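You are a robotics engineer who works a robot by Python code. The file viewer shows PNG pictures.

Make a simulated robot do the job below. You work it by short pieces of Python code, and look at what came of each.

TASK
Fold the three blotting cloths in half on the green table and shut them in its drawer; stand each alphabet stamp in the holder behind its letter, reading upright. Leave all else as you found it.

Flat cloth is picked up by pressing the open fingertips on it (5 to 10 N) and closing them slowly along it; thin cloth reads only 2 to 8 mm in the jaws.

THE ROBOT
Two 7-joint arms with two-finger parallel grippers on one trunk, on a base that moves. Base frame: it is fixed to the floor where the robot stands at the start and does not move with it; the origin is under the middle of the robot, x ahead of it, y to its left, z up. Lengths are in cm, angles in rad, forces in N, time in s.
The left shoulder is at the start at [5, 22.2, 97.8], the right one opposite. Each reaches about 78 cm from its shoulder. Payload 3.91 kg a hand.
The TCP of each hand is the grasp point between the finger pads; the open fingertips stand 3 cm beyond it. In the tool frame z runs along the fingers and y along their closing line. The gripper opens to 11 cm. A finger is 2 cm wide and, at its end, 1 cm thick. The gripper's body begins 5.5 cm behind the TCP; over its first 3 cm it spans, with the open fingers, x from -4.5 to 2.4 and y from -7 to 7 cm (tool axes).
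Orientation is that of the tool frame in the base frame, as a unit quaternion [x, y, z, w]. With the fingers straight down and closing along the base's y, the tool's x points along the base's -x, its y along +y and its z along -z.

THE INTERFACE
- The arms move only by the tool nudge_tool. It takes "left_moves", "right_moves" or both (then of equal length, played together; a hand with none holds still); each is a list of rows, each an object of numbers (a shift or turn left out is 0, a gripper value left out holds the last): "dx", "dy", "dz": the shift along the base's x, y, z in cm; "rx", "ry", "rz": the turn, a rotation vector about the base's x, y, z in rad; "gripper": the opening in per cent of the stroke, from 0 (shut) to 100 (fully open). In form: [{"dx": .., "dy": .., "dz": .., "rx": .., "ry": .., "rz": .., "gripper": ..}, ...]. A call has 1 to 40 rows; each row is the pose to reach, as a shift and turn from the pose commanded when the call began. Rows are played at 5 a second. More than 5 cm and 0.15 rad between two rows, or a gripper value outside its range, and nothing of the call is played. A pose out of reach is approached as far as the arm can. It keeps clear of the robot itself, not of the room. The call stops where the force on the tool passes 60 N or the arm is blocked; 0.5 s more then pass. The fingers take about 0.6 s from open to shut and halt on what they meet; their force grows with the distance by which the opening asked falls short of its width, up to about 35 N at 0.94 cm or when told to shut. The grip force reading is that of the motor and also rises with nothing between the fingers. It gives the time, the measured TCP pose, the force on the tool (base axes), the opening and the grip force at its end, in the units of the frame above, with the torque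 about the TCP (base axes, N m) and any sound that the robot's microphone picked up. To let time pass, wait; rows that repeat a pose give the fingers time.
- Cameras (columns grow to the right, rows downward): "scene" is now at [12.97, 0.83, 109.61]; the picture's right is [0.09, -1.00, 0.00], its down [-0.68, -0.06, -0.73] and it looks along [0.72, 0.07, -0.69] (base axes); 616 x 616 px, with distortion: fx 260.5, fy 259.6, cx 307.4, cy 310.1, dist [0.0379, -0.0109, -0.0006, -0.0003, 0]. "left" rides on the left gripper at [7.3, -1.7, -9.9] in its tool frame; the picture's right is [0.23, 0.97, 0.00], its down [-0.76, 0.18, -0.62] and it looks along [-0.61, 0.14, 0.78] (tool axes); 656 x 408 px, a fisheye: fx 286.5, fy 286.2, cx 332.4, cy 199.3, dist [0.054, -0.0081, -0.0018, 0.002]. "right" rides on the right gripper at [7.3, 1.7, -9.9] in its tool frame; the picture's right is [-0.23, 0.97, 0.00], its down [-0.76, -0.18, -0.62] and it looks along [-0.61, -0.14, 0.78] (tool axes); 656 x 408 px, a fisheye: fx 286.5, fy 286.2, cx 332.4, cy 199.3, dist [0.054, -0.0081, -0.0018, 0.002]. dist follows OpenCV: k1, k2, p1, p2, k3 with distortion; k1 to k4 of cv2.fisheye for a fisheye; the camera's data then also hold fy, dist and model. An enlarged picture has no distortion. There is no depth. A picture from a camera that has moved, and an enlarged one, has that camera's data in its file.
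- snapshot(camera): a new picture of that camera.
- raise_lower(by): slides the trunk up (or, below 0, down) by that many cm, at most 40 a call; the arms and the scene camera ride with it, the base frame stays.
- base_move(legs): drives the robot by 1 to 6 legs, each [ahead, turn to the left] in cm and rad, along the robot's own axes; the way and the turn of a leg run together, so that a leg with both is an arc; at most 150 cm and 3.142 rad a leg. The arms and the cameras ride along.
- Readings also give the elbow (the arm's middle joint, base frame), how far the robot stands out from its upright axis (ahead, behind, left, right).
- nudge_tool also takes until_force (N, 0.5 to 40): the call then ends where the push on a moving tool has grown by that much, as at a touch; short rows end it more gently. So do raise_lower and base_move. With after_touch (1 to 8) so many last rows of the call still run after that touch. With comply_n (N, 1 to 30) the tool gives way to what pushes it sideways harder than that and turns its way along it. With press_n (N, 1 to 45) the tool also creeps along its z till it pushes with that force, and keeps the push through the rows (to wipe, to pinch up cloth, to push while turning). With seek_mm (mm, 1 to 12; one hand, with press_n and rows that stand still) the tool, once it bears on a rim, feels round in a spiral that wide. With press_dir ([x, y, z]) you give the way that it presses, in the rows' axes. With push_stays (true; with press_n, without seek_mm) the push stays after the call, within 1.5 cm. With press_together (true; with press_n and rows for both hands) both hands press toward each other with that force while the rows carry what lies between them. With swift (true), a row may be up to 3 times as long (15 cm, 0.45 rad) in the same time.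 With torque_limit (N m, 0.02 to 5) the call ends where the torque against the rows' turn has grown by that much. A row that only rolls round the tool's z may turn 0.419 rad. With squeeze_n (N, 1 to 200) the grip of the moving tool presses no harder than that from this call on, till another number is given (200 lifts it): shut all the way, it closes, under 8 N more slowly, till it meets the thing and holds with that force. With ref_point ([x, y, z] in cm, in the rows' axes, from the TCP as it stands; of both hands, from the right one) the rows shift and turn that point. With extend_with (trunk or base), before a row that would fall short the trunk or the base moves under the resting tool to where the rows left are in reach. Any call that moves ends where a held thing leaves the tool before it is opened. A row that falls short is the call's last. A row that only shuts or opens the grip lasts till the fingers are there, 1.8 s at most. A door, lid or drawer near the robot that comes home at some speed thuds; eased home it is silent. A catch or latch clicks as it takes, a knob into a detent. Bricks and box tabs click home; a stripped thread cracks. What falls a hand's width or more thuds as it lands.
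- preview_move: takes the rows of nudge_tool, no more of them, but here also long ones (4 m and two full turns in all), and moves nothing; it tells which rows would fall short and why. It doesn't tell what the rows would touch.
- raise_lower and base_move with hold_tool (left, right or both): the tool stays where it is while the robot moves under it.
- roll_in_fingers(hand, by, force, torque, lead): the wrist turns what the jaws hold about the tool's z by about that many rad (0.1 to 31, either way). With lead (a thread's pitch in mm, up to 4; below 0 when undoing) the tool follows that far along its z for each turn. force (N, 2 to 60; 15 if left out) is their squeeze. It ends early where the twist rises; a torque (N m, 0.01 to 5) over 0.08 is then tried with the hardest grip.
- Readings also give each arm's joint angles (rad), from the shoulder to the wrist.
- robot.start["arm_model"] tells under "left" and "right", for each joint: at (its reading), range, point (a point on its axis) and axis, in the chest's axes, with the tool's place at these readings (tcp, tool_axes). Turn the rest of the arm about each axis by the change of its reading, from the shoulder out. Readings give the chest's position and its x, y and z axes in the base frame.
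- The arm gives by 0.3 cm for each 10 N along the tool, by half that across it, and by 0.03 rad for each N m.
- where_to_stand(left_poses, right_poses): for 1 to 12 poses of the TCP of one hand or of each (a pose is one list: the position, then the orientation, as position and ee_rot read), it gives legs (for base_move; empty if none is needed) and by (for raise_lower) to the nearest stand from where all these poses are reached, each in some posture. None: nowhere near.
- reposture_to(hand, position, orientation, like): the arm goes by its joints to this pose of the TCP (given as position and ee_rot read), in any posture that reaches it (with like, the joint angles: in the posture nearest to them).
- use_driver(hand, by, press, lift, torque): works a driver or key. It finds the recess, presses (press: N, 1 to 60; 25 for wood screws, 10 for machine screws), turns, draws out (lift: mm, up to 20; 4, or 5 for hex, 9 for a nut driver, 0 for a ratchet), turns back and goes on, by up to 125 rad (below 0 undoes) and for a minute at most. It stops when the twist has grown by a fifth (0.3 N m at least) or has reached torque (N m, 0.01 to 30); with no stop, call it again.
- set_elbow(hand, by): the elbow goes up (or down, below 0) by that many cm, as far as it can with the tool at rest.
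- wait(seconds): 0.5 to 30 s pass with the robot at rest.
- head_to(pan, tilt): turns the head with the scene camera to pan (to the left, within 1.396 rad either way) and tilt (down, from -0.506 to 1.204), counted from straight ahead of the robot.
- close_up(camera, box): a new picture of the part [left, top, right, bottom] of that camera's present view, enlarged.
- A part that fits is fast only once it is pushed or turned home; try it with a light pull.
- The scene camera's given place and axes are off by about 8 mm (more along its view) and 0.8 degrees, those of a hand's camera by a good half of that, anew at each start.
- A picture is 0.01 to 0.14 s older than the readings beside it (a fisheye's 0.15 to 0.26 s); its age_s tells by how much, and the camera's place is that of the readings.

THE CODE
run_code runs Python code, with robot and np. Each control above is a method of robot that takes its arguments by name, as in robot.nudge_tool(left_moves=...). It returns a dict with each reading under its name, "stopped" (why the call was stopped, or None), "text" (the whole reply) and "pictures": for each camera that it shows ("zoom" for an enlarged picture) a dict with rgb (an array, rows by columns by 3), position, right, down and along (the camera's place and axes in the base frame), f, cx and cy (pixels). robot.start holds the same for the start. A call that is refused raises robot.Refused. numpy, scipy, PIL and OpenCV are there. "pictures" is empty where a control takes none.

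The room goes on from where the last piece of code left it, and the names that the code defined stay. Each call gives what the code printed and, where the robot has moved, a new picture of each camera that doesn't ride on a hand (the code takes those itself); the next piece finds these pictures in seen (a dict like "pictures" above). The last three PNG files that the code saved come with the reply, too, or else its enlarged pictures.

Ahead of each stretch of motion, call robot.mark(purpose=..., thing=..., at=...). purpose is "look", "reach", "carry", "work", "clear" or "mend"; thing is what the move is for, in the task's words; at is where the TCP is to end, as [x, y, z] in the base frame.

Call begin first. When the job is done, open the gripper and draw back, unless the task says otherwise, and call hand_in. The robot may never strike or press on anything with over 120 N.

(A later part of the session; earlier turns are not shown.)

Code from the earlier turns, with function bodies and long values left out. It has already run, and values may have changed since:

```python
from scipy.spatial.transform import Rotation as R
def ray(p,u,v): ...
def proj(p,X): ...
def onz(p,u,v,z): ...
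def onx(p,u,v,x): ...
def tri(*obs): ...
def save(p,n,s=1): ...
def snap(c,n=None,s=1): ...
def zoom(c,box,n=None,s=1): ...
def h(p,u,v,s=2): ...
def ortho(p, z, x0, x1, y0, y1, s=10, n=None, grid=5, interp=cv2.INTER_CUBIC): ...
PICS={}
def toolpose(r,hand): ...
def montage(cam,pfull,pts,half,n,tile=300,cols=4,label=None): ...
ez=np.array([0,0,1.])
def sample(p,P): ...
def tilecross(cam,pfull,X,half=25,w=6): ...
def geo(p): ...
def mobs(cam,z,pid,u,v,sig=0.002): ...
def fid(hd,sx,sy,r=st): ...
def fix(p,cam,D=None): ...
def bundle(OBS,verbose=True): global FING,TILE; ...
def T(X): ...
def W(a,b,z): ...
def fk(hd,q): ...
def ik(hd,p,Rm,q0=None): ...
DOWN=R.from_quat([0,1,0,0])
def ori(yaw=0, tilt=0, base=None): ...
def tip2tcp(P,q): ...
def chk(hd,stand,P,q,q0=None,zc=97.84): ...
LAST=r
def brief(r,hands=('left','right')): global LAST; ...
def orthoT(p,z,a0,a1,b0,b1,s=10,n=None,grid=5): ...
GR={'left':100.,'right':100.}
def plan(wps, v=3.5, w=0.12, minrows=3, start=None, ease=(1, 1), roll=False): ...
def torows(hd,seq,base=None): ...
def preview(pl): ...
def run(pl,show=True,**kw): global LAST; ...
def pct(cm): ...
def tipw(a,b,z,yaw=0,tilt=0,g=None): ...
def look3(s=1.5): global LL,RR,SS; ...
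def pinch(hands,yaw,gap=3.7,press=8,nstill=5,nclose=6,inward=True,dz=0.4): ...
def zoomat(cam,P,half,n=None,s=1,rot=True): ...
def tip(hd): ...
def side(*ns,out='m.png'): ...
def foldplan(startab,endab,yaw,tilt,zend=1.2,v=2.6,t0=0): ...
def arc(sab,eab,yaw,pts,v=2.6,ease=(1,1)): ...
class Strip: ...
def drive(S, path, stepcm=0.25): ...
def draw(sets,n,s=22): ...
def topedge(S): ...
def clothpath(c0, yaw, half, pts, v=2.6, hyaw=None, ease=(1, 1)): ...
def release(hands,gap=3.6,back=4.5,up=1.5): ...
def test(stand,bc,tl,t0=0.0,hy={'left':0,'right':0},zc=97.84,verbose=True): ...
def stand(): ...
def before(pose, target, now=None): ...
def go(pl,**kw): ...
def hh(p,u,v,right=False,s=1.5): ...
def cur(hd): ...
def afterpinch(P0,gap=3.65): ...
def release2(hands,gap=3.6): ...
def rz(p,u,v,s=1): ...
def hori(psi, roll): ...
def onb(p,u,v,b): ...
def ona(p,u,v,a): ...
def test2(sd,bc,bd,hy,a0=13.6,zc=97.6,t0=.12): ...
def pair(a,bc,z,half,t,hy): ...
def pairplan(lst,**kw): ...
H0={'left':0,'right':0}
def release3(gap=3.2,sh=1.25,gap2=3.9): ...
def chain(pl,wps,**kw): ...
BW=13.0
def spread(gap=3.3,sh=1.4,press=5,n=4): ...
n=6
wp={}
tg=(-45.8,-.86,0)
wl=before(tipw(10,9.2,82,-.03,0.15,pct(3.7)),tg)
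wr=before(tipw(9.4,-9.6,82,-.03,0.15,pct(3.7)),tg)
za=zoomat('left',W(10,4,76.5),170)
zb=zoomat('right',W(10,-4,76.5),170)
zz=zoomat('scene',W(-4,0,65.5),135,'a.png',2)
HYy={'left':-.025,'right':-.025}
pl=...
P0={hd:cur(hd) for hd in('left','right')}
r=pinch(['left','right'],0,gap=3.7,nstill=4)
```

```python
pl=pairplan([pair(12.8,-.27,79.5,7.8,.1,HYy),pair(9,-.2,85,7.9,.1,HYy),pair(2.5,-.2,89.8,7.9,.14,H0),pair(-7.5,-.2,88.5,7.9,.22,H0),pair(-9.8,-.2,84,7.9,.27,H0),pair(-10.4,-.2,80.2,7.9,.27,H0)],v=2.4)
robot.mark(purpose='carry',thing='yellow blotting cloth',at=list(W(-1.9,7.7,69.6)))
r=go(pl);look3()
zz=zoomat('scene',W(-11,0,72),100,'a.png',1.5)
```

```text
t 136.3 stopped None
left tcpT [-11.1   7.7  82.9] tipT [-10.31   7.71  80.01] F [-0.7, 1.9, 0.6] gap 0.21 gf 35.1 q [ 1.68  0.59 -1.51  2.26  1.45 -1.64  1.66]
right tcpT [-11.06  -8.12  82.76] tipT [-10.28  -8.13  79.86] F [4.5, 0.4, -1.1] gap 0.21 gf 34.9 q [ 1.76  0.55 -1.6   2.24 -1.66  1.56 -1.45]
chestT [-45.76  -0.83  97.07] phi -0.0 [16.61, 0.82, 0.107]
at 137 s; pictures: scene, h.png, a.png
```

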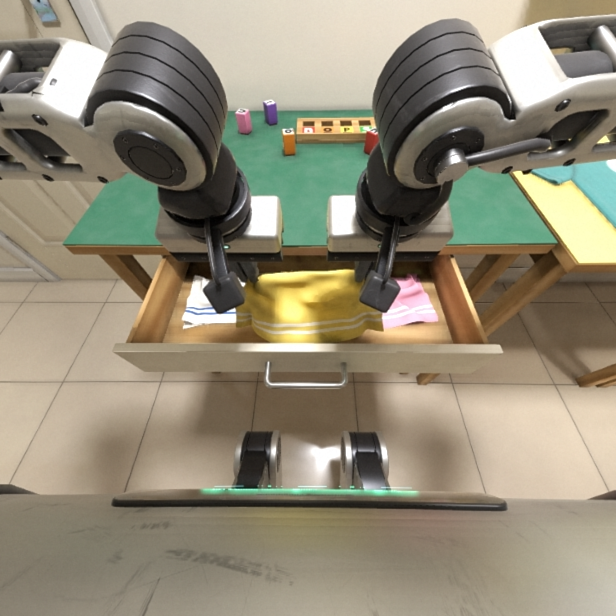

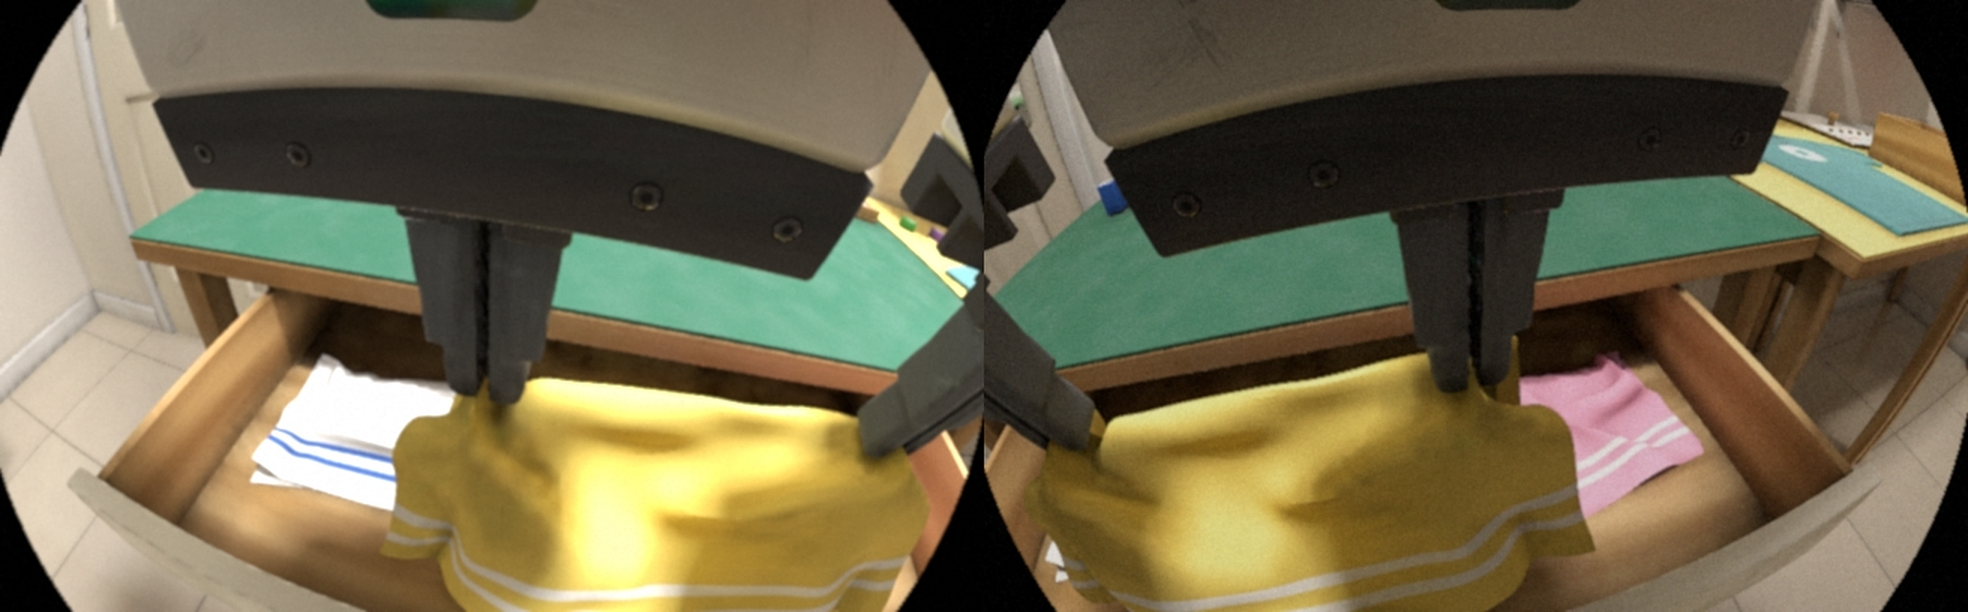

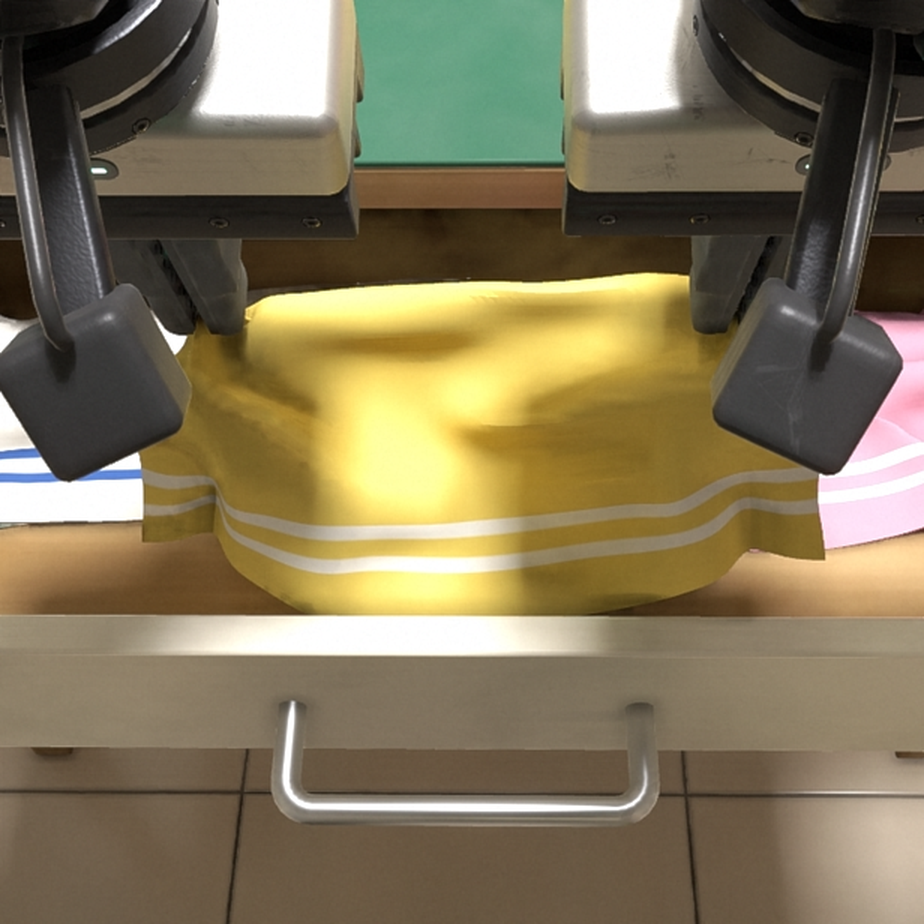

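```python
LAY3=[(-11.6,79.3,.27),(-14,78.9,.27),(-13.2,77,.28),(-8.6,73.9,.33),(-4.9,70.7,.41),(-2.1,68.4,.5),(-.2,67.15,.6)]
pl=pairplan([pair(a,-.2,z,7.9,t,H0) for a,z,t in LAY3],v=1.9)
for x in pl['left']: print(T(x[0]+x[1].apply([-4.5,0,-5.5])),T(x[0]+x[1].apply([9.3,0,-8.5])),T(x[0]+x[1].apply([9.3,0,-12])))
print(preview(pl))
```

```text
[-8.6   7.69 89.14] [-22.7    7.67  88.37] [-23.63   7.66  91.75]
[-9.86  7.7  88.62] [-23.96   7.7   87.83] [-24.9    7.7   91.21]
[-11.68   7.7   88.42] [-25.78   7.7   87.63] [-26.72   7.7   91.  ]
[-11.46   7.7   86.87] [-25.55   7.7   85.97] [-26.51   7.7   89.34]
[-10.4    7.7   85.52] [-24.48   7.7   84.41] [-25.49   7.7   87.76]
[-8.95  7.7  84.6 ] [-23.01   7.7   83.26] [-24.07   7.7   86.59]
[-7.48  7.7  83.7 ] [-21.52   7.7   82.14] [-22.64   7.7   85.45]
[-6.26  7.7  82.59] [-20.25   7.7   80.65] [-21.46   7.7   83.93]
[-5.15  7.7  81.38] [-19.07   7.7   79.01] [-20.38   7.7   82.26]
[-4.06  7.7  80.17] [-17.9    7.7   77.35] [-19.31   7.7   80.56]
[-3.06  7.7  78.98] [-16.75   7.7   75.52] [-18.31   7.7   78.66]
[-2.09  7.7  77.82] [-15.57   7.7   73.62] [-17.3    7.7   76.67]
[-1.49  7.7  76.98] [-14.68   7.7   71.95] [-16.6    7.7   74.88]
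[-1.29  7.7  76.71] [-14.37   7.7   71.39] [-16.35   7.7   74.28]
every row is in reach
at 137 s; pictures: scene
```

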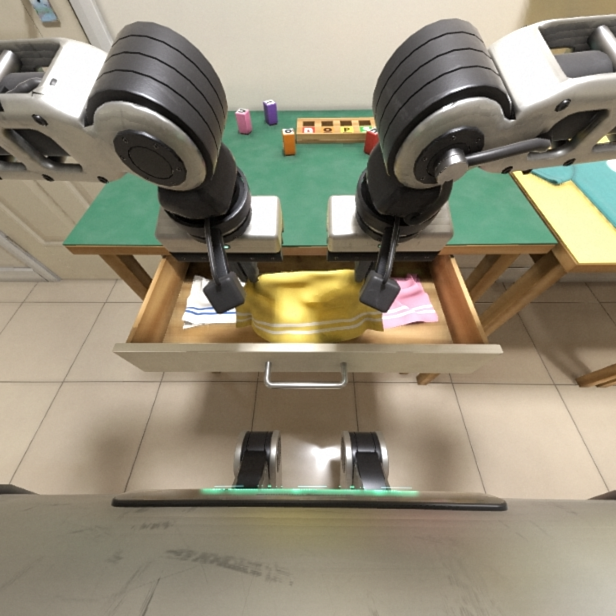

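```python
LAY3=[(-11.6,79.3,.27),(-14,78.9,.27),(-13.2,77,.28),(-8.6,73.9,.32),(-5.0,70.7,.38),(-2.4,68.4,.45),(-.6,67.1,.52)]
pl=pairplan([pair(a,-.2,z,7.9,t,H0) for a,z,t in LAY3],v=1.9)
r=go(pl);look3()
zz=zoomat('scene',W(-7,0,66),90,'a.png',1.5)
za=zoomat('left',W(-10,11,66),70,'t1.png');zb=zoomat('right',W(-10,-11.5,66),70,'t2.png');side('t1.png','t2.png')
```

```text
t 140.4 stopped None
left tcpT [-2.1   7.71 69.64] tipT [-0.61  7.71 67.04] F [-0.1, 2.4, -0.2] gap 0.21 gf 34.6 q [ 1.43  0.56 -1.81  2.04  0.78 -1.35  1.64]
right tcpT [-2.14 -8.11 69.73] tipT [-0.63 -8.09 67.13] F [3.7, 0.5, -1.5] gap 0.21 gf 34.9 q [ 1.5   0.5  -1.89  2.02 -2.33  1.32 -1.44]
chestT [-45.76  -0.83  97.13] phi -0.0 [16.61, 0.82, 0.107]
at 141 s; pictures: scene, h.png, a.png, m.png
```

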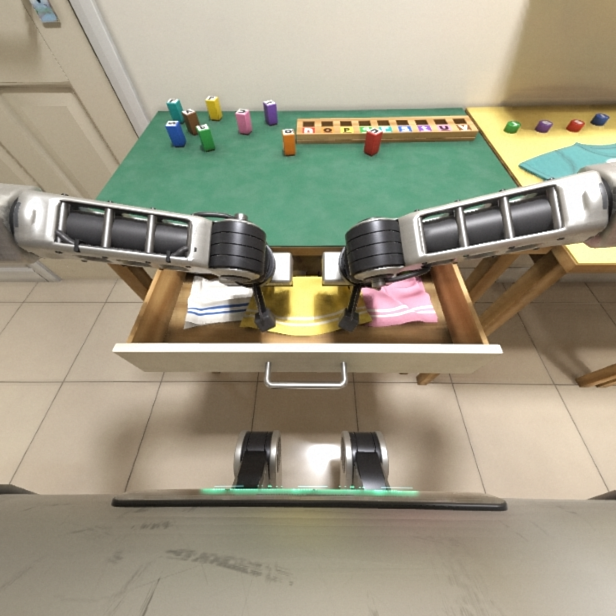

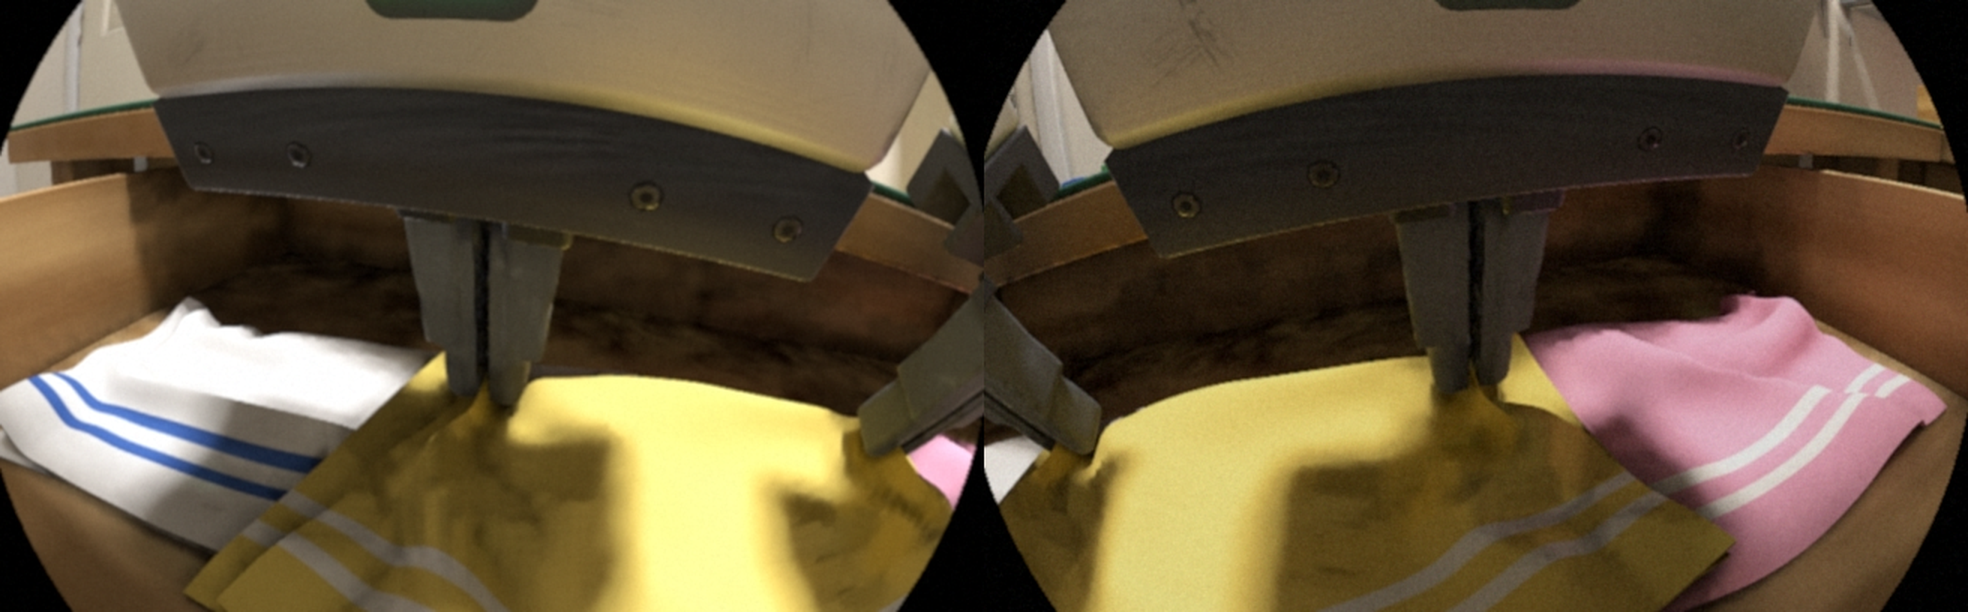

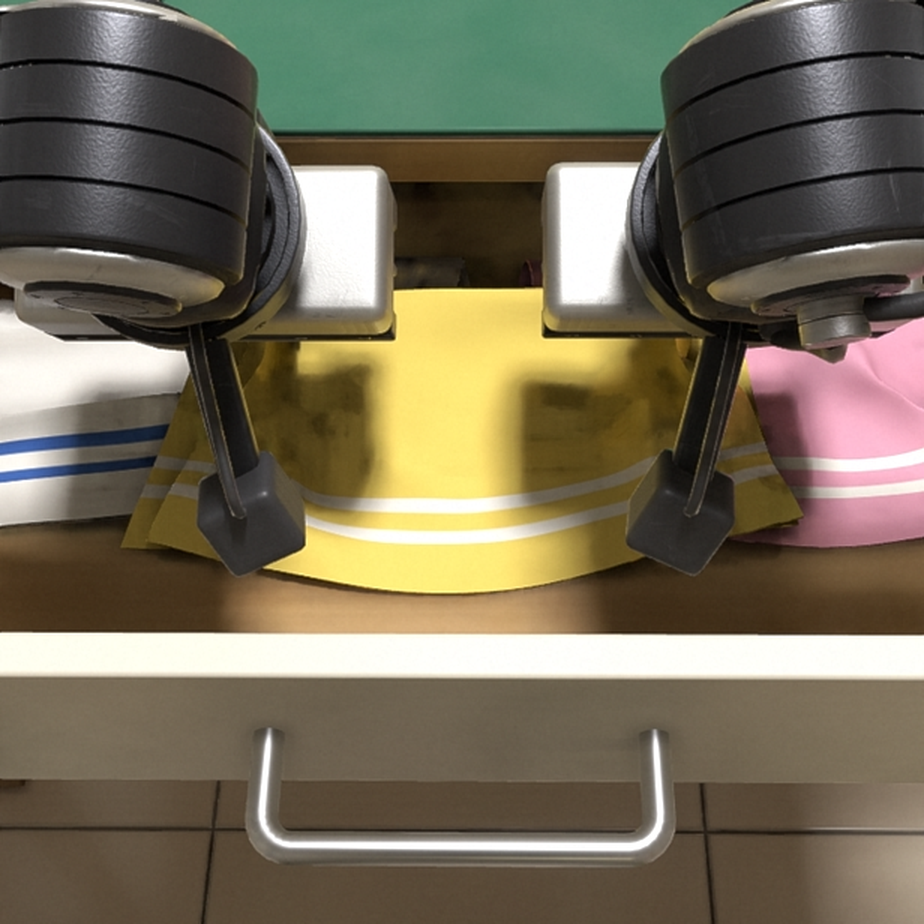

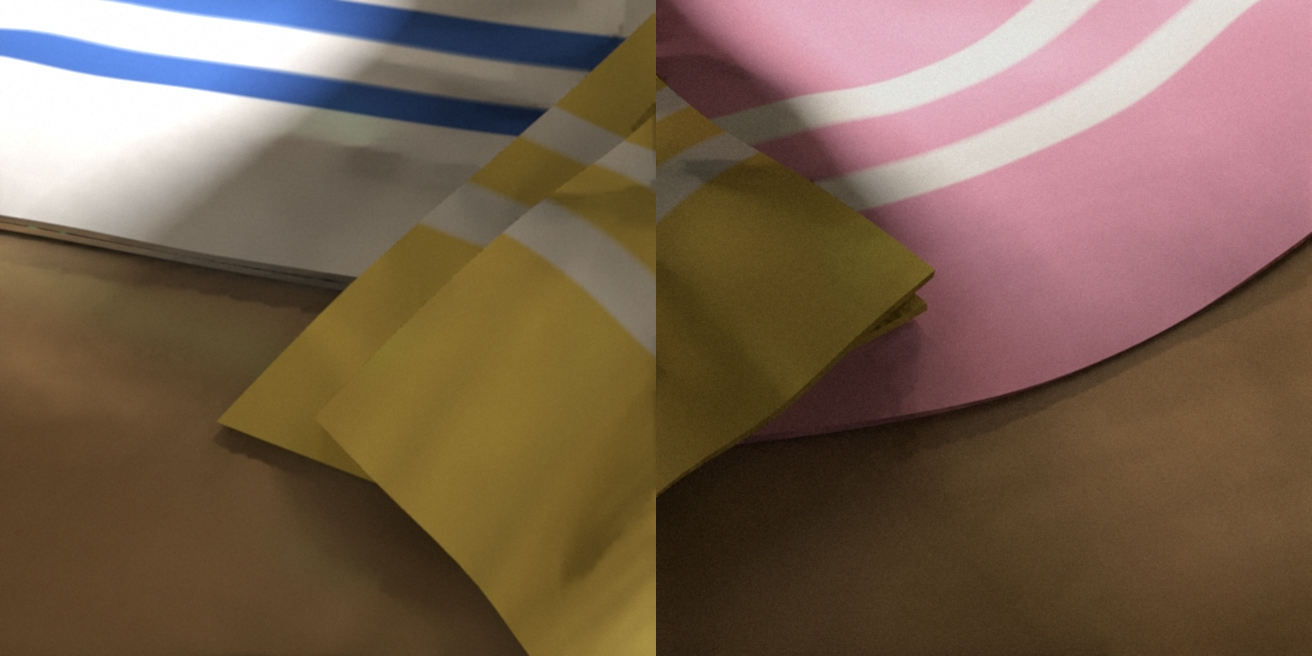

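```python
robot.mark(purpose='clear',thing='yellow blotting cloth',at=list(W(-8,16,84)))
r=spread(gap=3.4,sh=1.45,press=4)
pL,qL=cur('left');pR,qR=cur('right');fL=qL.apply([0,0,1]);fR=qR.apply([0,0,1])
pl=plan({'left':[(pL-1.0*fL+.8*ez,qL,None),(pL-5*fL+2*ez,qL,None),tipw(-6,13,79,0,.4)],'right':[(pR-1.0*fR+.8*ez,qR,None),(pR-5*fR+2*ez,qR,None),tipw(-6,-13,79,0,.4)]},v=2.8)
r=go(pl);look3()
zz=zoomat('scene',W(-4,0,65.5),135,'a.png',2);orthoT(zz,66.2,-15,6,-28,28,24,'b.png',grid=2);
```

```text
t 142.5 stopped None
left tcpT [-2.15  9.1  69.35] tipT [-0.64  9.09 66.75] F [1.2, 0.5, -1.8] gap 3.42 gf 0.1 q [ 1.42  0.61 -1.82  2.06  0.76 -1.33  1.62]
right tcpT [-2.16 -9.62 69.25] tipT [-0.65 -9.6  66.66] F [3.2, -0.9, -3.4] gap 3.44 gf 0.0 q [ 1.5   0.55 -1.9   2.04 -2.35  1.29 -1.45]
chestT [-45.76  -0.83  97.13] phi -0.0 [16.61, 0.82, 0.107]
t 144.6 stopped None
left tcpT [-7.19 13.01 81.83] tipT [-6.02 13.   79.07] F [-0.1, -0.6, -1.9] gap 3.42 gf 0.0 q [ 1.68  0.81 -1.59  2.3   1.26 -1.53  1.5 ]
right tcpT [ -7.19 -12.97  81.76] tipT [ -6.03 -12.97  78.99] F [3.4, 0.4, -1.2] gap 3.44 gf 0.1 q [ 1.75  0.74 -1.68  2.28 -1.85  1.49 -1.58]
chestT [-45.76  -0.83  97.07] phi -0.0 [16.61, 0.82, 0.107]
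at 145 s; pictures: scene, h.png, a.png, b.png
```

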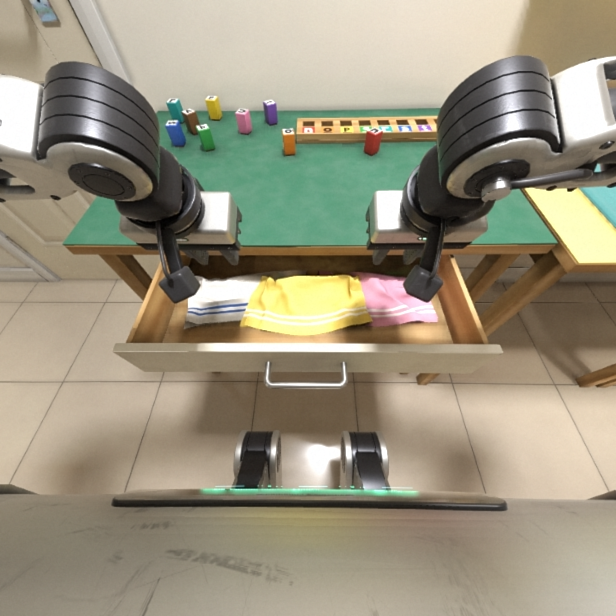

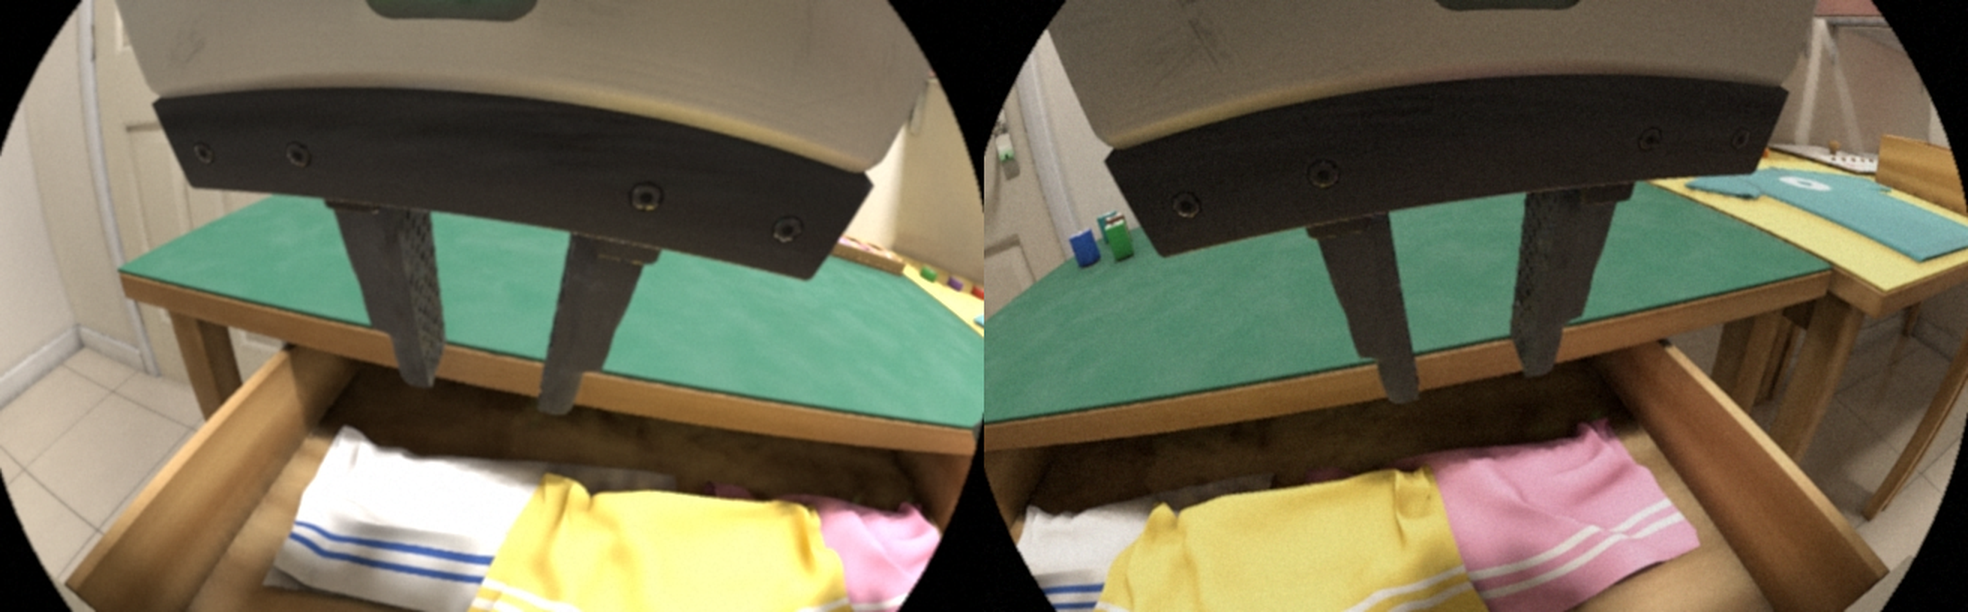

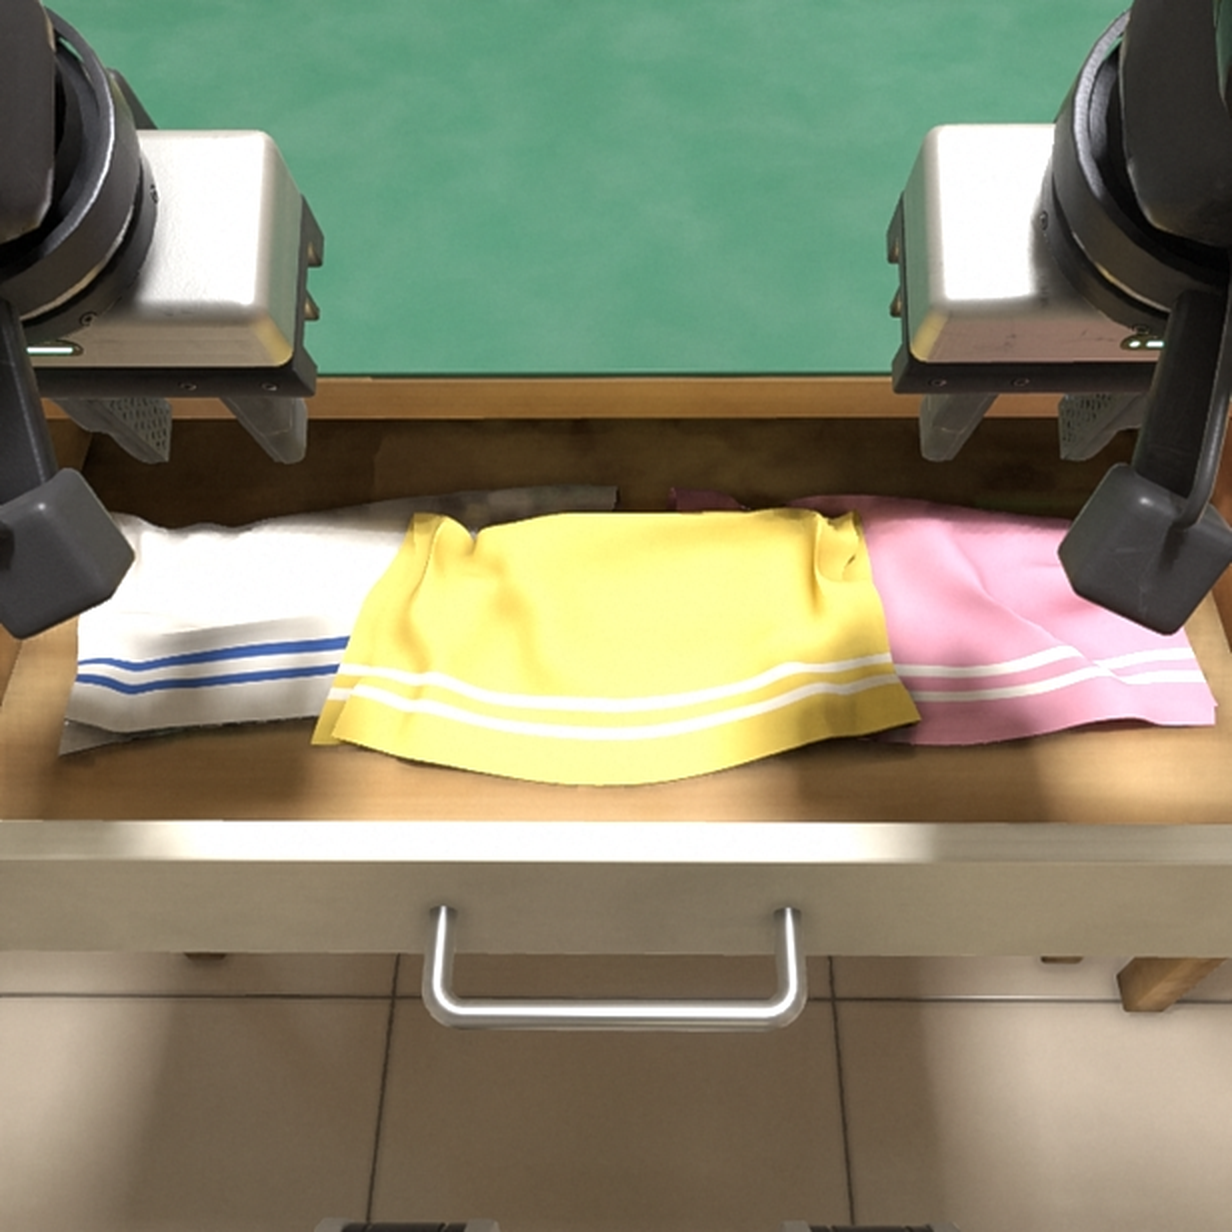

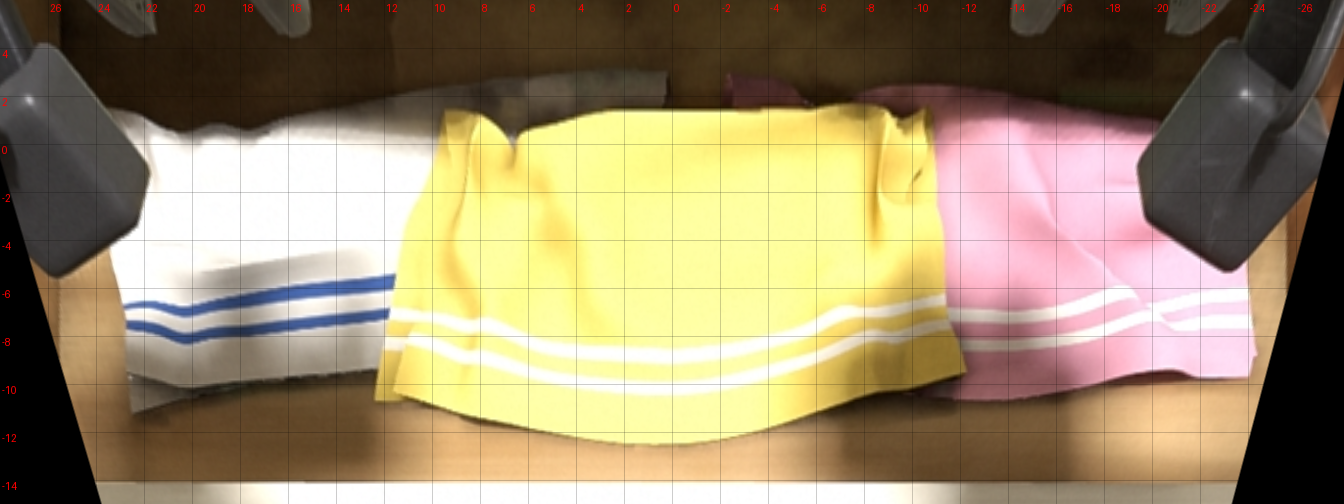

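```python
s2a=fix(PICS['s2a'],'scene');s2b=fix(PICS['s2b'],'scene');s3a=fix(PICS['s3a'],'scene');s3b=fix(PICS['s3b'],'scene')
# label corners (pixels in the 2x pictures), in order: letter's bottom-left, bottom-right, top-right, top-left
LAB={'r':(s3a,[(197,289),(322,295),(378,233),(254,227)]),
     'p':(s3a,[(784,233),(908,238),(958,179),(836,173)]),
     'v':(s3a,[(536,392),(411,440),(483,488),(608,439)]),
     's':(s3a,[(295,682),(338,603),(190,606),(145,685)]),
     'q':(s3a,[(763,653),(609,690),(645,764),(799,725)]),
     'u':(s2a,[(510,477),(557,426),(460,414),(412,465)]),
     't':(s2a,[(733,323),(774,363),(868,339),(826,298)]),
     'o':(s2a,[(1071,733),(1058,668),(942,677),(952,743)]),
     'n':(s2b,[(968,628),(1052,671),(1120,628),(1036,587)])}
# top height from a corner seen from two stands
X,e=tri(h(s3a,254,227),h(fix(PICS['z1'],'scene'),648,256));print(T(X),e)
ZS=81.6
def stampfrom(p,pts,z):
    P=np.array([T(onz(*h(p,u,v),z))[:2] for u,v in pts]);c=P.mean(0)
    up=(P[2]+P[3]-P[0]-P[1])/2;rt=(P[1]+P[2]-P[0]-P[3])/2
    yaw=np.arctan2(up[1]+rt[0],up[0]-rt[1]);return c,yaw,np.linalg.norm(up),np.linalg.norm(rt)
ST={}
for k,(p,pts) in LAB.items():
    c,yaw,l1,l2=stampfrom(p,pts,ZS);ST[k]=(c,yaw);print(k,c,round(np.degrees(yaw),1),round(l1,2),round(l2,2))
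for z in(78.0,78.3,78.6):
    print(z,T(onz(*h(s2b,215,629),z)),T(onz(*h(s3b,1143,678),z)))
print(T(onz(*h(s2b,219,716),76)),T(onz(*h(s3b,1088,778),76)))
```

```text
[49.5  36.07 79.99] [0.03, 0.03]
r [44.36 33.  ] -6.7 2.12 2.12
p [46.08 23.91] -8.1 2.12 2.1
v [38.49 27.71] -135.0 2.13 2.09
s [32.65 29.91] 91.5 2.15 2.15
q [30.84 22.74] -153.0 2.17 2.16
u [38.53 15.28] 74.4 2.15 2.17
t [43.33  9.31] -60.2 2.17 2.13
o [28.76  4.05] 98.3 2.17 2.22
n [ 28.59 -14.23] -46.4 2.16 2.11
78.0 [35.29  2.73 78.  ] [ 35.39 -39.94  78.  ]
78.3 [34.75  2.69 78.3 ] [ 34.84 -39.57  78.3 ]
78.6 [34.2   2.65 78.6 ] [ 34.3  -39.19  78.6 ]
[35.21  2.75 76.  ] [ 35.22 -39.9   76.  ]
at 145 s; pictures: none, as the robot has not moved
```

```python
ZS=80.7;ZH=78.05
for k,(p,pts) in LAB.items():
    c,yaw,l1,l2=stampfrom(p,pts,ZS);ST[k]=(c,yaw);print(k,c,round(np.degrees(yaw),1),round(l1,2),round(l2,2))
pn=[T(onz(*h(s2b,u,v),ZH)) for u,v in((287,482),(405,481),(405,541),(286,542))];pv=[T(onz(*h(s3b,u,v),ZH)) for u,v in((834,518),(966,517),(1011,585),(872,586))]
print(np.array(pn),np.array(pv))
PK={k:np.mean(pn,0)[:2]+(np.mean(pv,0)-np.mean(pn,0))[:2]*i/8 for i,k in enumerate('nopqrstuv')};print(PK)
def wrapa(x): return (x+np.pi)%(2*np.pi)-np.pi
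def wrist(ab,z,yaw,t): return np.array([ab[0]-21*np.sin(t)*np.cos(yaw),ab[1]-21*np.sin(t)*np.sin(yaw),z+21*np.cos(t)])
def shoulder(sd,hd,zc):
    a,b,f=sd;y=22.2 if hd=='left' else -22.2
    return np.array([a+5*np.cos(f)-y*np.sin(f),b+5*np.sin(f)+y*np.cos(f),zc])
def bestreach(sd,hd,k,zc=101,tilts=(0,.15,.3,.45,.55)):
    S=shoulder(sd,hd,zc);out=[]
    for m in(0,1,-1,2):
        for t in tilts:
            yp=m*np.pi/2;d=max(np.linalg.norm(wrist(ST[k][0],79.7,ST[k][1]+yp,t)-S),np.linalg.norm(wrist(PK[k],83,yp,t)-S))
            out.append((round(d,1),m,t))
    return sorted(out)
for f,a0 in((0,-19),(-.2,-22),(-.35,-24),(-.5,-26)):
    for b0 in(-24,-20,-16,-12,-8):
        print((a0,b0,f),' '.join('%s:%s'%(k,bestreach((a0,b0,f),'left',k)[0]) for k in 'nopqrstuv').replace('np.float64','').replace(' ',''))
```

```text
r [46.5  34.14] -6.7 2.19 2.19
p [48.27 24.75] -8.1 2.19 2.16
v [40.43 28.66] -135.0 2.2 2.16
s [34.4  30.94] 91.5 2.22 2.22
q [32.53 23.54] -153.0 2.24 2.23
u [40.48 15.83] 74.4 2.22 2.24
t [45.43  9.66] -60.2 2.24 2.2
o [30.38  4.23] 98.3 2.24 2.29
n [ 30.21 -14.65] -46.4 2.23 2.18
[[41.58  1.25 78.05]
 [41.58 -1.58 78.05]
 [38.88 -1.57 78.05]
 [38.87  1.21 78.05]] [[ 41.67 -35.65  78.05]
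 [ 41.66 -38.46  78.05]
 [ 38.89 -38.47  78.05]
 [ 38.9  -35.58  78.05]]
{'n': array([40.23, -0.17]), 'o': array([40.24, -4.78]), 'p': array([40.24, -9.39]), 'q': array([ 40.25, -14.  ]), 'r': array([ 40.25, -18.61]), 's': array([ 40.26, -23.22]), 't': array([ 40.27, -27.82]), 'u': array([ 40.27, -32.43]), 'v': array([ 40.28, -37.04])}
(-19, -24, 0) n:((43.3),0,0.55)o:((45.9),0,0.45)p:((58.7),0,0.55)q:((54.3),-1,0.45)r:((62.1),0,0.55)s:((53.4),0,0.55)t:((58.0),0,0.55)u:((53.0),0,0.55)v:((63.3),-1,0.15)
(-19, -20, 0) n:((43.3),0,0.55)o:((46.3),0,0.45)p:((56.9),0,0.55)q:((54.3),0,0.15)r:((59.8),0,0.55)s:((51.9),0,0.55)t:((56.7),0,0.55)u:((55.4),0,0.55)v:((63.6),-1,0.3)
(-19, -16, 0) n:((43.7),0,0.55)o:((47.1),0,0.45)p:((55.3),0,0.55)q:((55.0),-1,0.55)r:((57.7),0,0.55)s:((52.3),0,0.55)t:((55.6),0,0.55)u:((58.0),0,0.55)v:((64.0),-1,0.55)
(-19, -12, 0) n:((44.5),0,0.55)o:((48.2),0,0.45)p:((54.0),0,0.55)q:((54.5),0,0.3)r:((55.7),0,0.55)s:((54.7),0,0.55)t:((57.6),0,0.55)u:((60.8),0,0.55)v:((65.3),-1,0.55)
(-19, -8, 0) n:((45.6),0,0.55)o:((49.5),0,0.45)p:((52.9),0,0.55)q:((55.7),0,0.3)r:((54.3),0,0.55)s:((57.2),0,0.55)t:((60.3),0,0.55)u:((63.6),0,0.55)v:((67.1),0,0.55)
(-22, -24, -0.2) n:((42.1),0,0.55)o:((44.5),0,0.45)p:((58.3),0,0.55)q:((53.0),-1,0.45)r:((61.9),0,0.55)s:((52.9),0,0.55)t:((57.3),0,0.55)u:((51.1),0,0.55)v:((62.8),-1,0.15)
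(-22, -20, -0.2) n:((42.0),0,0.55)o:((44.8),0,0.45)p:((56.3),0,0.55)q:((53.1),-1,0.55)r:((59.5),0,0.55)s:((51.2),0,0.55)t:((55.9),0,0.55)u:((53.5),0,0.55)v:((62.1),-1,0.3)
(-22, -16, -0.2) n:((42.2),0,0.55)o:((45.5),0,0.45)p:((54.6),0,0.55)q:((53.3),0,0.15)r:((57.3),0,0.55)s:((50.4),0,0.55)t:((54.7),0,0.55)u:((56.1),0,0.55)v:((62.2),-1,0.45)
(-22, -12, -0.2) n:((42.9),0,0.55)o:((46.5),0,0.45)p:((53.2),0,0.55)q:((53.7),0,0.3)r:((55.3),0,0.55)s:((52.8),0,0.55)t:((55.7),0,0.55)u:((58.8),0,0.55)v:((63.4),-1,0.55)
(-22, -8, -0.2) n:((43.9),0,0.55)o:((47.8),0,0.45)p:((52.0),0,0.55)q:((53.9),0,0.3)r:((53.4),0,0.55)s:((55.3),0,0.55)t:((58.4),0,0.55)u:((61.7),0,0.55)v:((65.4),0,0.55)
(-24, -24, -0.35) n:((41.2),0,0.55)o:((43.5),0,0.45)p:((58.2),0,0.55)q:((52.3),-1,0.3)r:((62.2),0,0.55)s:((52.5),-1,0.55)t:((57.1),0,0.55)u:((50.4),0,0.55)v:((62.0),-1,0)
(-24, -20, -0.35) n:((40.9),0,0.55)o:((43.6),0,0.45)p:((56.2),0,0.55)q:((52.0),-1,0.55)r:((59.7),0,0.55)s:((51.0),0,0.55)t:((55.5),0,0.55)u:((51.7),0,0.55)v:((61.6),-1,0.15)
(-24, -16, -0.35) n:((41.1),0,0.55)o:((44.2),0,0.45)p:((54.4),0,0.55)q:((51.8),0,0.15)r:((57.3),0,0.55)s:((49.5),0,0.55)t:((54.2),0,0.55)u:((54.3),0,0.55)v:((61.7),-1,0.45)
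(-24, -12, -0.35) n:((41.6),0,0.55)o:((45.1),0,0.45)p:((52.8),0,0.55)q:((52.9),-1,0.55)r:((55.2),0,0.55)s:((51.0),0,0.55)t:((53.9),0,0.55)u:((57.0),0,0.55)v:((61.7),-1,0.55)
(-24, -8, -0.35) n:((42.5),0,0.55)o:((46.3),0,0.45)p:((51.5),0,0.55)q:((52.2),0,0.3)r:((53.3),0,0.55)s:((53.5),0,0.55)t:((56.5),0,0.55)u:((59.8),0,0.55)v:((63.9),-1,0.55)
(-26, -24, -0.5) n:((40.8),0,0.55)o:((42.8),0,0.45)p:((58.8),0,0.55)q:((52.6),-1,0.3)r:((63.0),0,0.55)s:((51.5),-1,0.55)t:((56.7),1,0.15)u:((50.1),0,0.55)v:((62.0),1,0.15)
(-26, -20, -0.5) n:((40.3),0,0.55)o:((42.8),0,0.45)p:((56.6),0,0.55)q:((51.3),-1,0.45)r:((60.4),0,0.55)s:((51.2),0,0.55)t:((55.6),0,0.55)u:((49.9),0,0.55)v:((61.1),-1,0.15)
(-26, -16, -0.5) n:((40.2),0,0.55)o:((43.1),0,0.45)p:((54.7),0,0.55)q:((51.4),-1,0.55)r:((57.9),0,0.55)s:((49.5),0,0.55)t:((54.2),0,0.55)u:((52.4),0,0.55)v:((60.4),-1,0.3)
(-26, -12, -0.5) n:((40.6),0,0.55)o:((43.9),0,0.45)p:((52.9),0,0.55)q:((51.8),0,0.15)r:((55.7),0,0.55)s:((49.2),0,0.55)t:((53.0),0,0.55)u:((55.0),0,0.55)v:((61.0),-1,0.45)
(-26, -8, -0.5) n:((41.3),0,0.55)o:((44.9),0,0.45)p:((51.5),0,0.55)q:((52.0),0,0.3)r:((53.6),0,0.55)s:((51.6),0,0.55)t:((54.6),0,0.55)u:((57.8),0,0.55)v:((62.1),-1,0.55)
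at 145 s; pictures: none, as the robot has not moved
```

```python
C=np.array(LAST['chest position']);C[2]=0;Rc=R.from_matrix(np.array(LAST['chest axes']).T)
def probe(z,ang,r0=36,r1=6,pitch=.5):
    # right fingertips point at the body's axis from direction ang (0 ahead, -pi/2 right)
    q=Rc*R.from_rotvec([0,0,ang+np.pi])*R.from_rotvec([0,-(np.pi/2-pitch),0])*DOWN
    best=None
    for roll in(0,np.pi,np.pi/2,-np.pi/2):
        qq=q*R.from_rotvec([0,0,roll]);d=np.array([np.cos(ang),np.sin(ang),0])
        qm=Rc*R.from_rotvec([0,0,-1.2])*DOWN
        seq=[(C+Rc.apply([38,-34,85]),qm,None),(tip2tcp(C+Rc.apply(d*r0+z*ez),qq),qq,None)]+[(tip2tcp(C+Rc.apply(d*r_+z*ez),qq),qq,None) for r_ in np.arange(r0-1,r1,-1.)]
        try: t=preview({'right':seq})
        except Exception as e: t=str(e)
        print(z,round(ang,2),round(roll,1),t[:330]);print()
probe(70,-np.pi/2)
```

```text
70 -1.57 0 right hand would fall short: row 2, 3, 4, 5, 6, 7, 8, 9, 10, 11, 12, 13, 14, 15, 16, 17, 18, 19, 20, 21, 22, 23, 24, 25, 26, 27, 28, 29, 30, 31 (row 2: joint 4 at its end (1 is at the shoulder); short by 27.2 cm and 1.902 rad; no clear posture reaches the last pose from here; it does with the base 20.0 cm ahead and 0.0 to the le

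70 -1.57 3.1 right hand would fall short: row 22, 23, 24, 25, 26, 27, 28, 29, 30, 31 (row 22: joint 3, 4 at its end (1 is at the shoulder); short by 0.4 cm and 0.0 rad; no clear posture reaches the last pose from here; it does with the base 20.0 cm ahead and 0.0 to the left; with extend_with the robot looks for a place from which the rows ar

70 -1.57 1.6 right hand would fall short: row 2, 3, 4, 5, 6, 7, 8, 9, 10, 11, 12, 13, 14, 15, 16, 17, 18, 19, 20, 21, 22, 23, 24, 25, 26, 27, 28, 29, 30, 31 (row 2: joint 2, 7 at its end (1 is at the shoulder); short by 12.8 cm and 0.506 rad; no clear posture reaches the last pose from here; it does with the base 20.0 cm ahead and 0.0 to the

70 -1.57 -1.6 right hand would fall short: row 2, 22, 23, 24, 25, 26, 27, 28, 29, 30, 31 (row 2: joint 4 at its end (1 is at the shoulder); short by 32.9 cm and 3.368 rad; no clear posture reaches the last pose from here; it does with the base 20.0 cm ahead and 0.0 to the left; with extend_with the robot looks for a place from which the rows
at 145 s; pictures: scene
```

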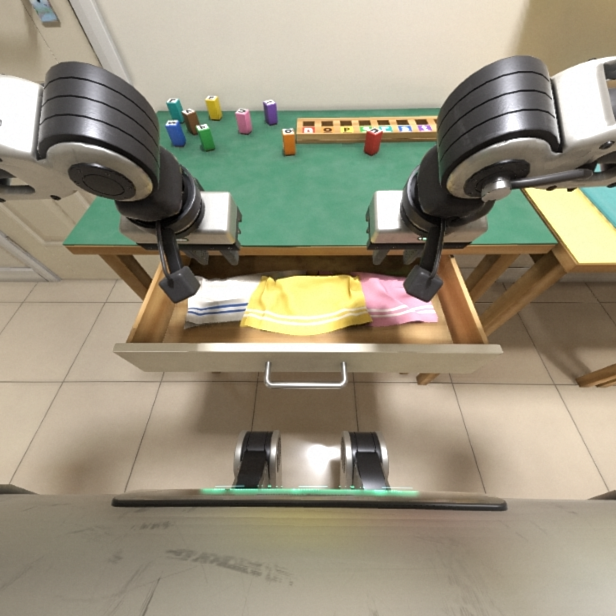

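```python
import re
def probe(z,ang,r0=34,r1=4,pitch=.3,roll=np.pi):
    q=Rc*R.from_rotvec([0,0,ang+np.pi])*R.from_rotvec([0,-(np.pi/2-pitch),0])*DOWN
    qq=q*R.from_rotvec([0,0,roll]);d=np.array([np.cos(ang),np.sin(ang),0]);qm=Rc*R.from_rotvec([0,0,-1.2])*DOWN
    rs=[None,r0]+list(np.arange(r0-1,r1,-1.))
    seq=[(C+Rc.apply([38,-34,85]),qm,None)]+[(tip2tcp(C+Rc.apply(d*r_+z*ez),qq),qq,None) for r_ in rs[1:]]
    t=preview({'right':seq});m=re.search(r'\(row (\d+): ([^;]*);',t)
    print(z,round(ang,2),pitch,(rs[int(m.group(1))-1],m.group(2)) if m else t[:80])
for z in(76,72,68,64,58):
    for ang in(-1.57,-1.2,-.9,-.6,-.3):
        probe(z,ang,pitch=.35 if z<74 else .15)
```

```text
76 -1.57 0.15 (np.float64(15.0), "the arm would meet the robot's body")
76 -1.2 0.15 (np.float64(17.0), "the arm would meet the robot's body")
76 -0.9 0.15 (np.float64(18.0), "the arm would meet the robot's body")
76 -0.6 0.15 (np.float64(13.0), "the arm would meet the robot's body")
76 -0.3 0.15 (np.float64(11.0), "the arm would meet the robot's body")
72 -1.57 0.35 (np.float64(15.0), "the arm would meet the robot's body")
72 -1.2 0.35 (np.float64(18.0), "the arm would meet the robot's body")
72 -0.9 0.35 (np.float64(18.0), "the arm would meet the robot's body")
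72 -0.6 0.35 (np.float64(14.0), "the arm would meet the robot's body")
72 -0.3 0.35 (np.float64(11.0), "the arm would meet the robot's body")
68 -1.57 0.35 (np.float64(15.0), "the arm would meet the robot's body")
68 -1.2 0.35 (np.float64(18.0), "the arm would meet the robot's body")
68 -0.9 0.35 (np.float64(18.0), "the arm would meet the robot's body")
68 -0.6 0.35 (np.float64(14.0), "the arm would meet the robot's body")
68 -0.3 0.35 (np.float64(11.0), "the arm would meet the robot's body")
64 -1.57 0.35 (np.float64(23.0), 'joint 3, 7 at its end (1 is at the shoulder)')
64 -1.2 0.35 (np.float64(18.0), "the arm would meet the robot's body")
64 -0.9 0.35 (np.float64(18.0), "the arm would meet the robot's body")
64 -0.6 0.35 (np.float64(14.0), "the arm would meet the robot's body")
64 -0.3 0.35 (np.float64(11.0), "the arm would meet the robot's body")
58 -1.57 0.35 (np.float64(33.0), 'joint 2, 3 at its end (1 is at the shoulder)')
58 -1.2 0.35 (np.float64(21.0), "the arm would meet the robot's body")
58 -0.9 0.35 (np.float64(23.0), "the arm would meet the robot's body")
58 -0.6 0.35 (np.float64(20.0), "the arm would meet the robot's body")
58 -0.3 0.35 (np.float64(17.0), "the arm would meet the robot's body")
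at 145 s; pictures: scene
```

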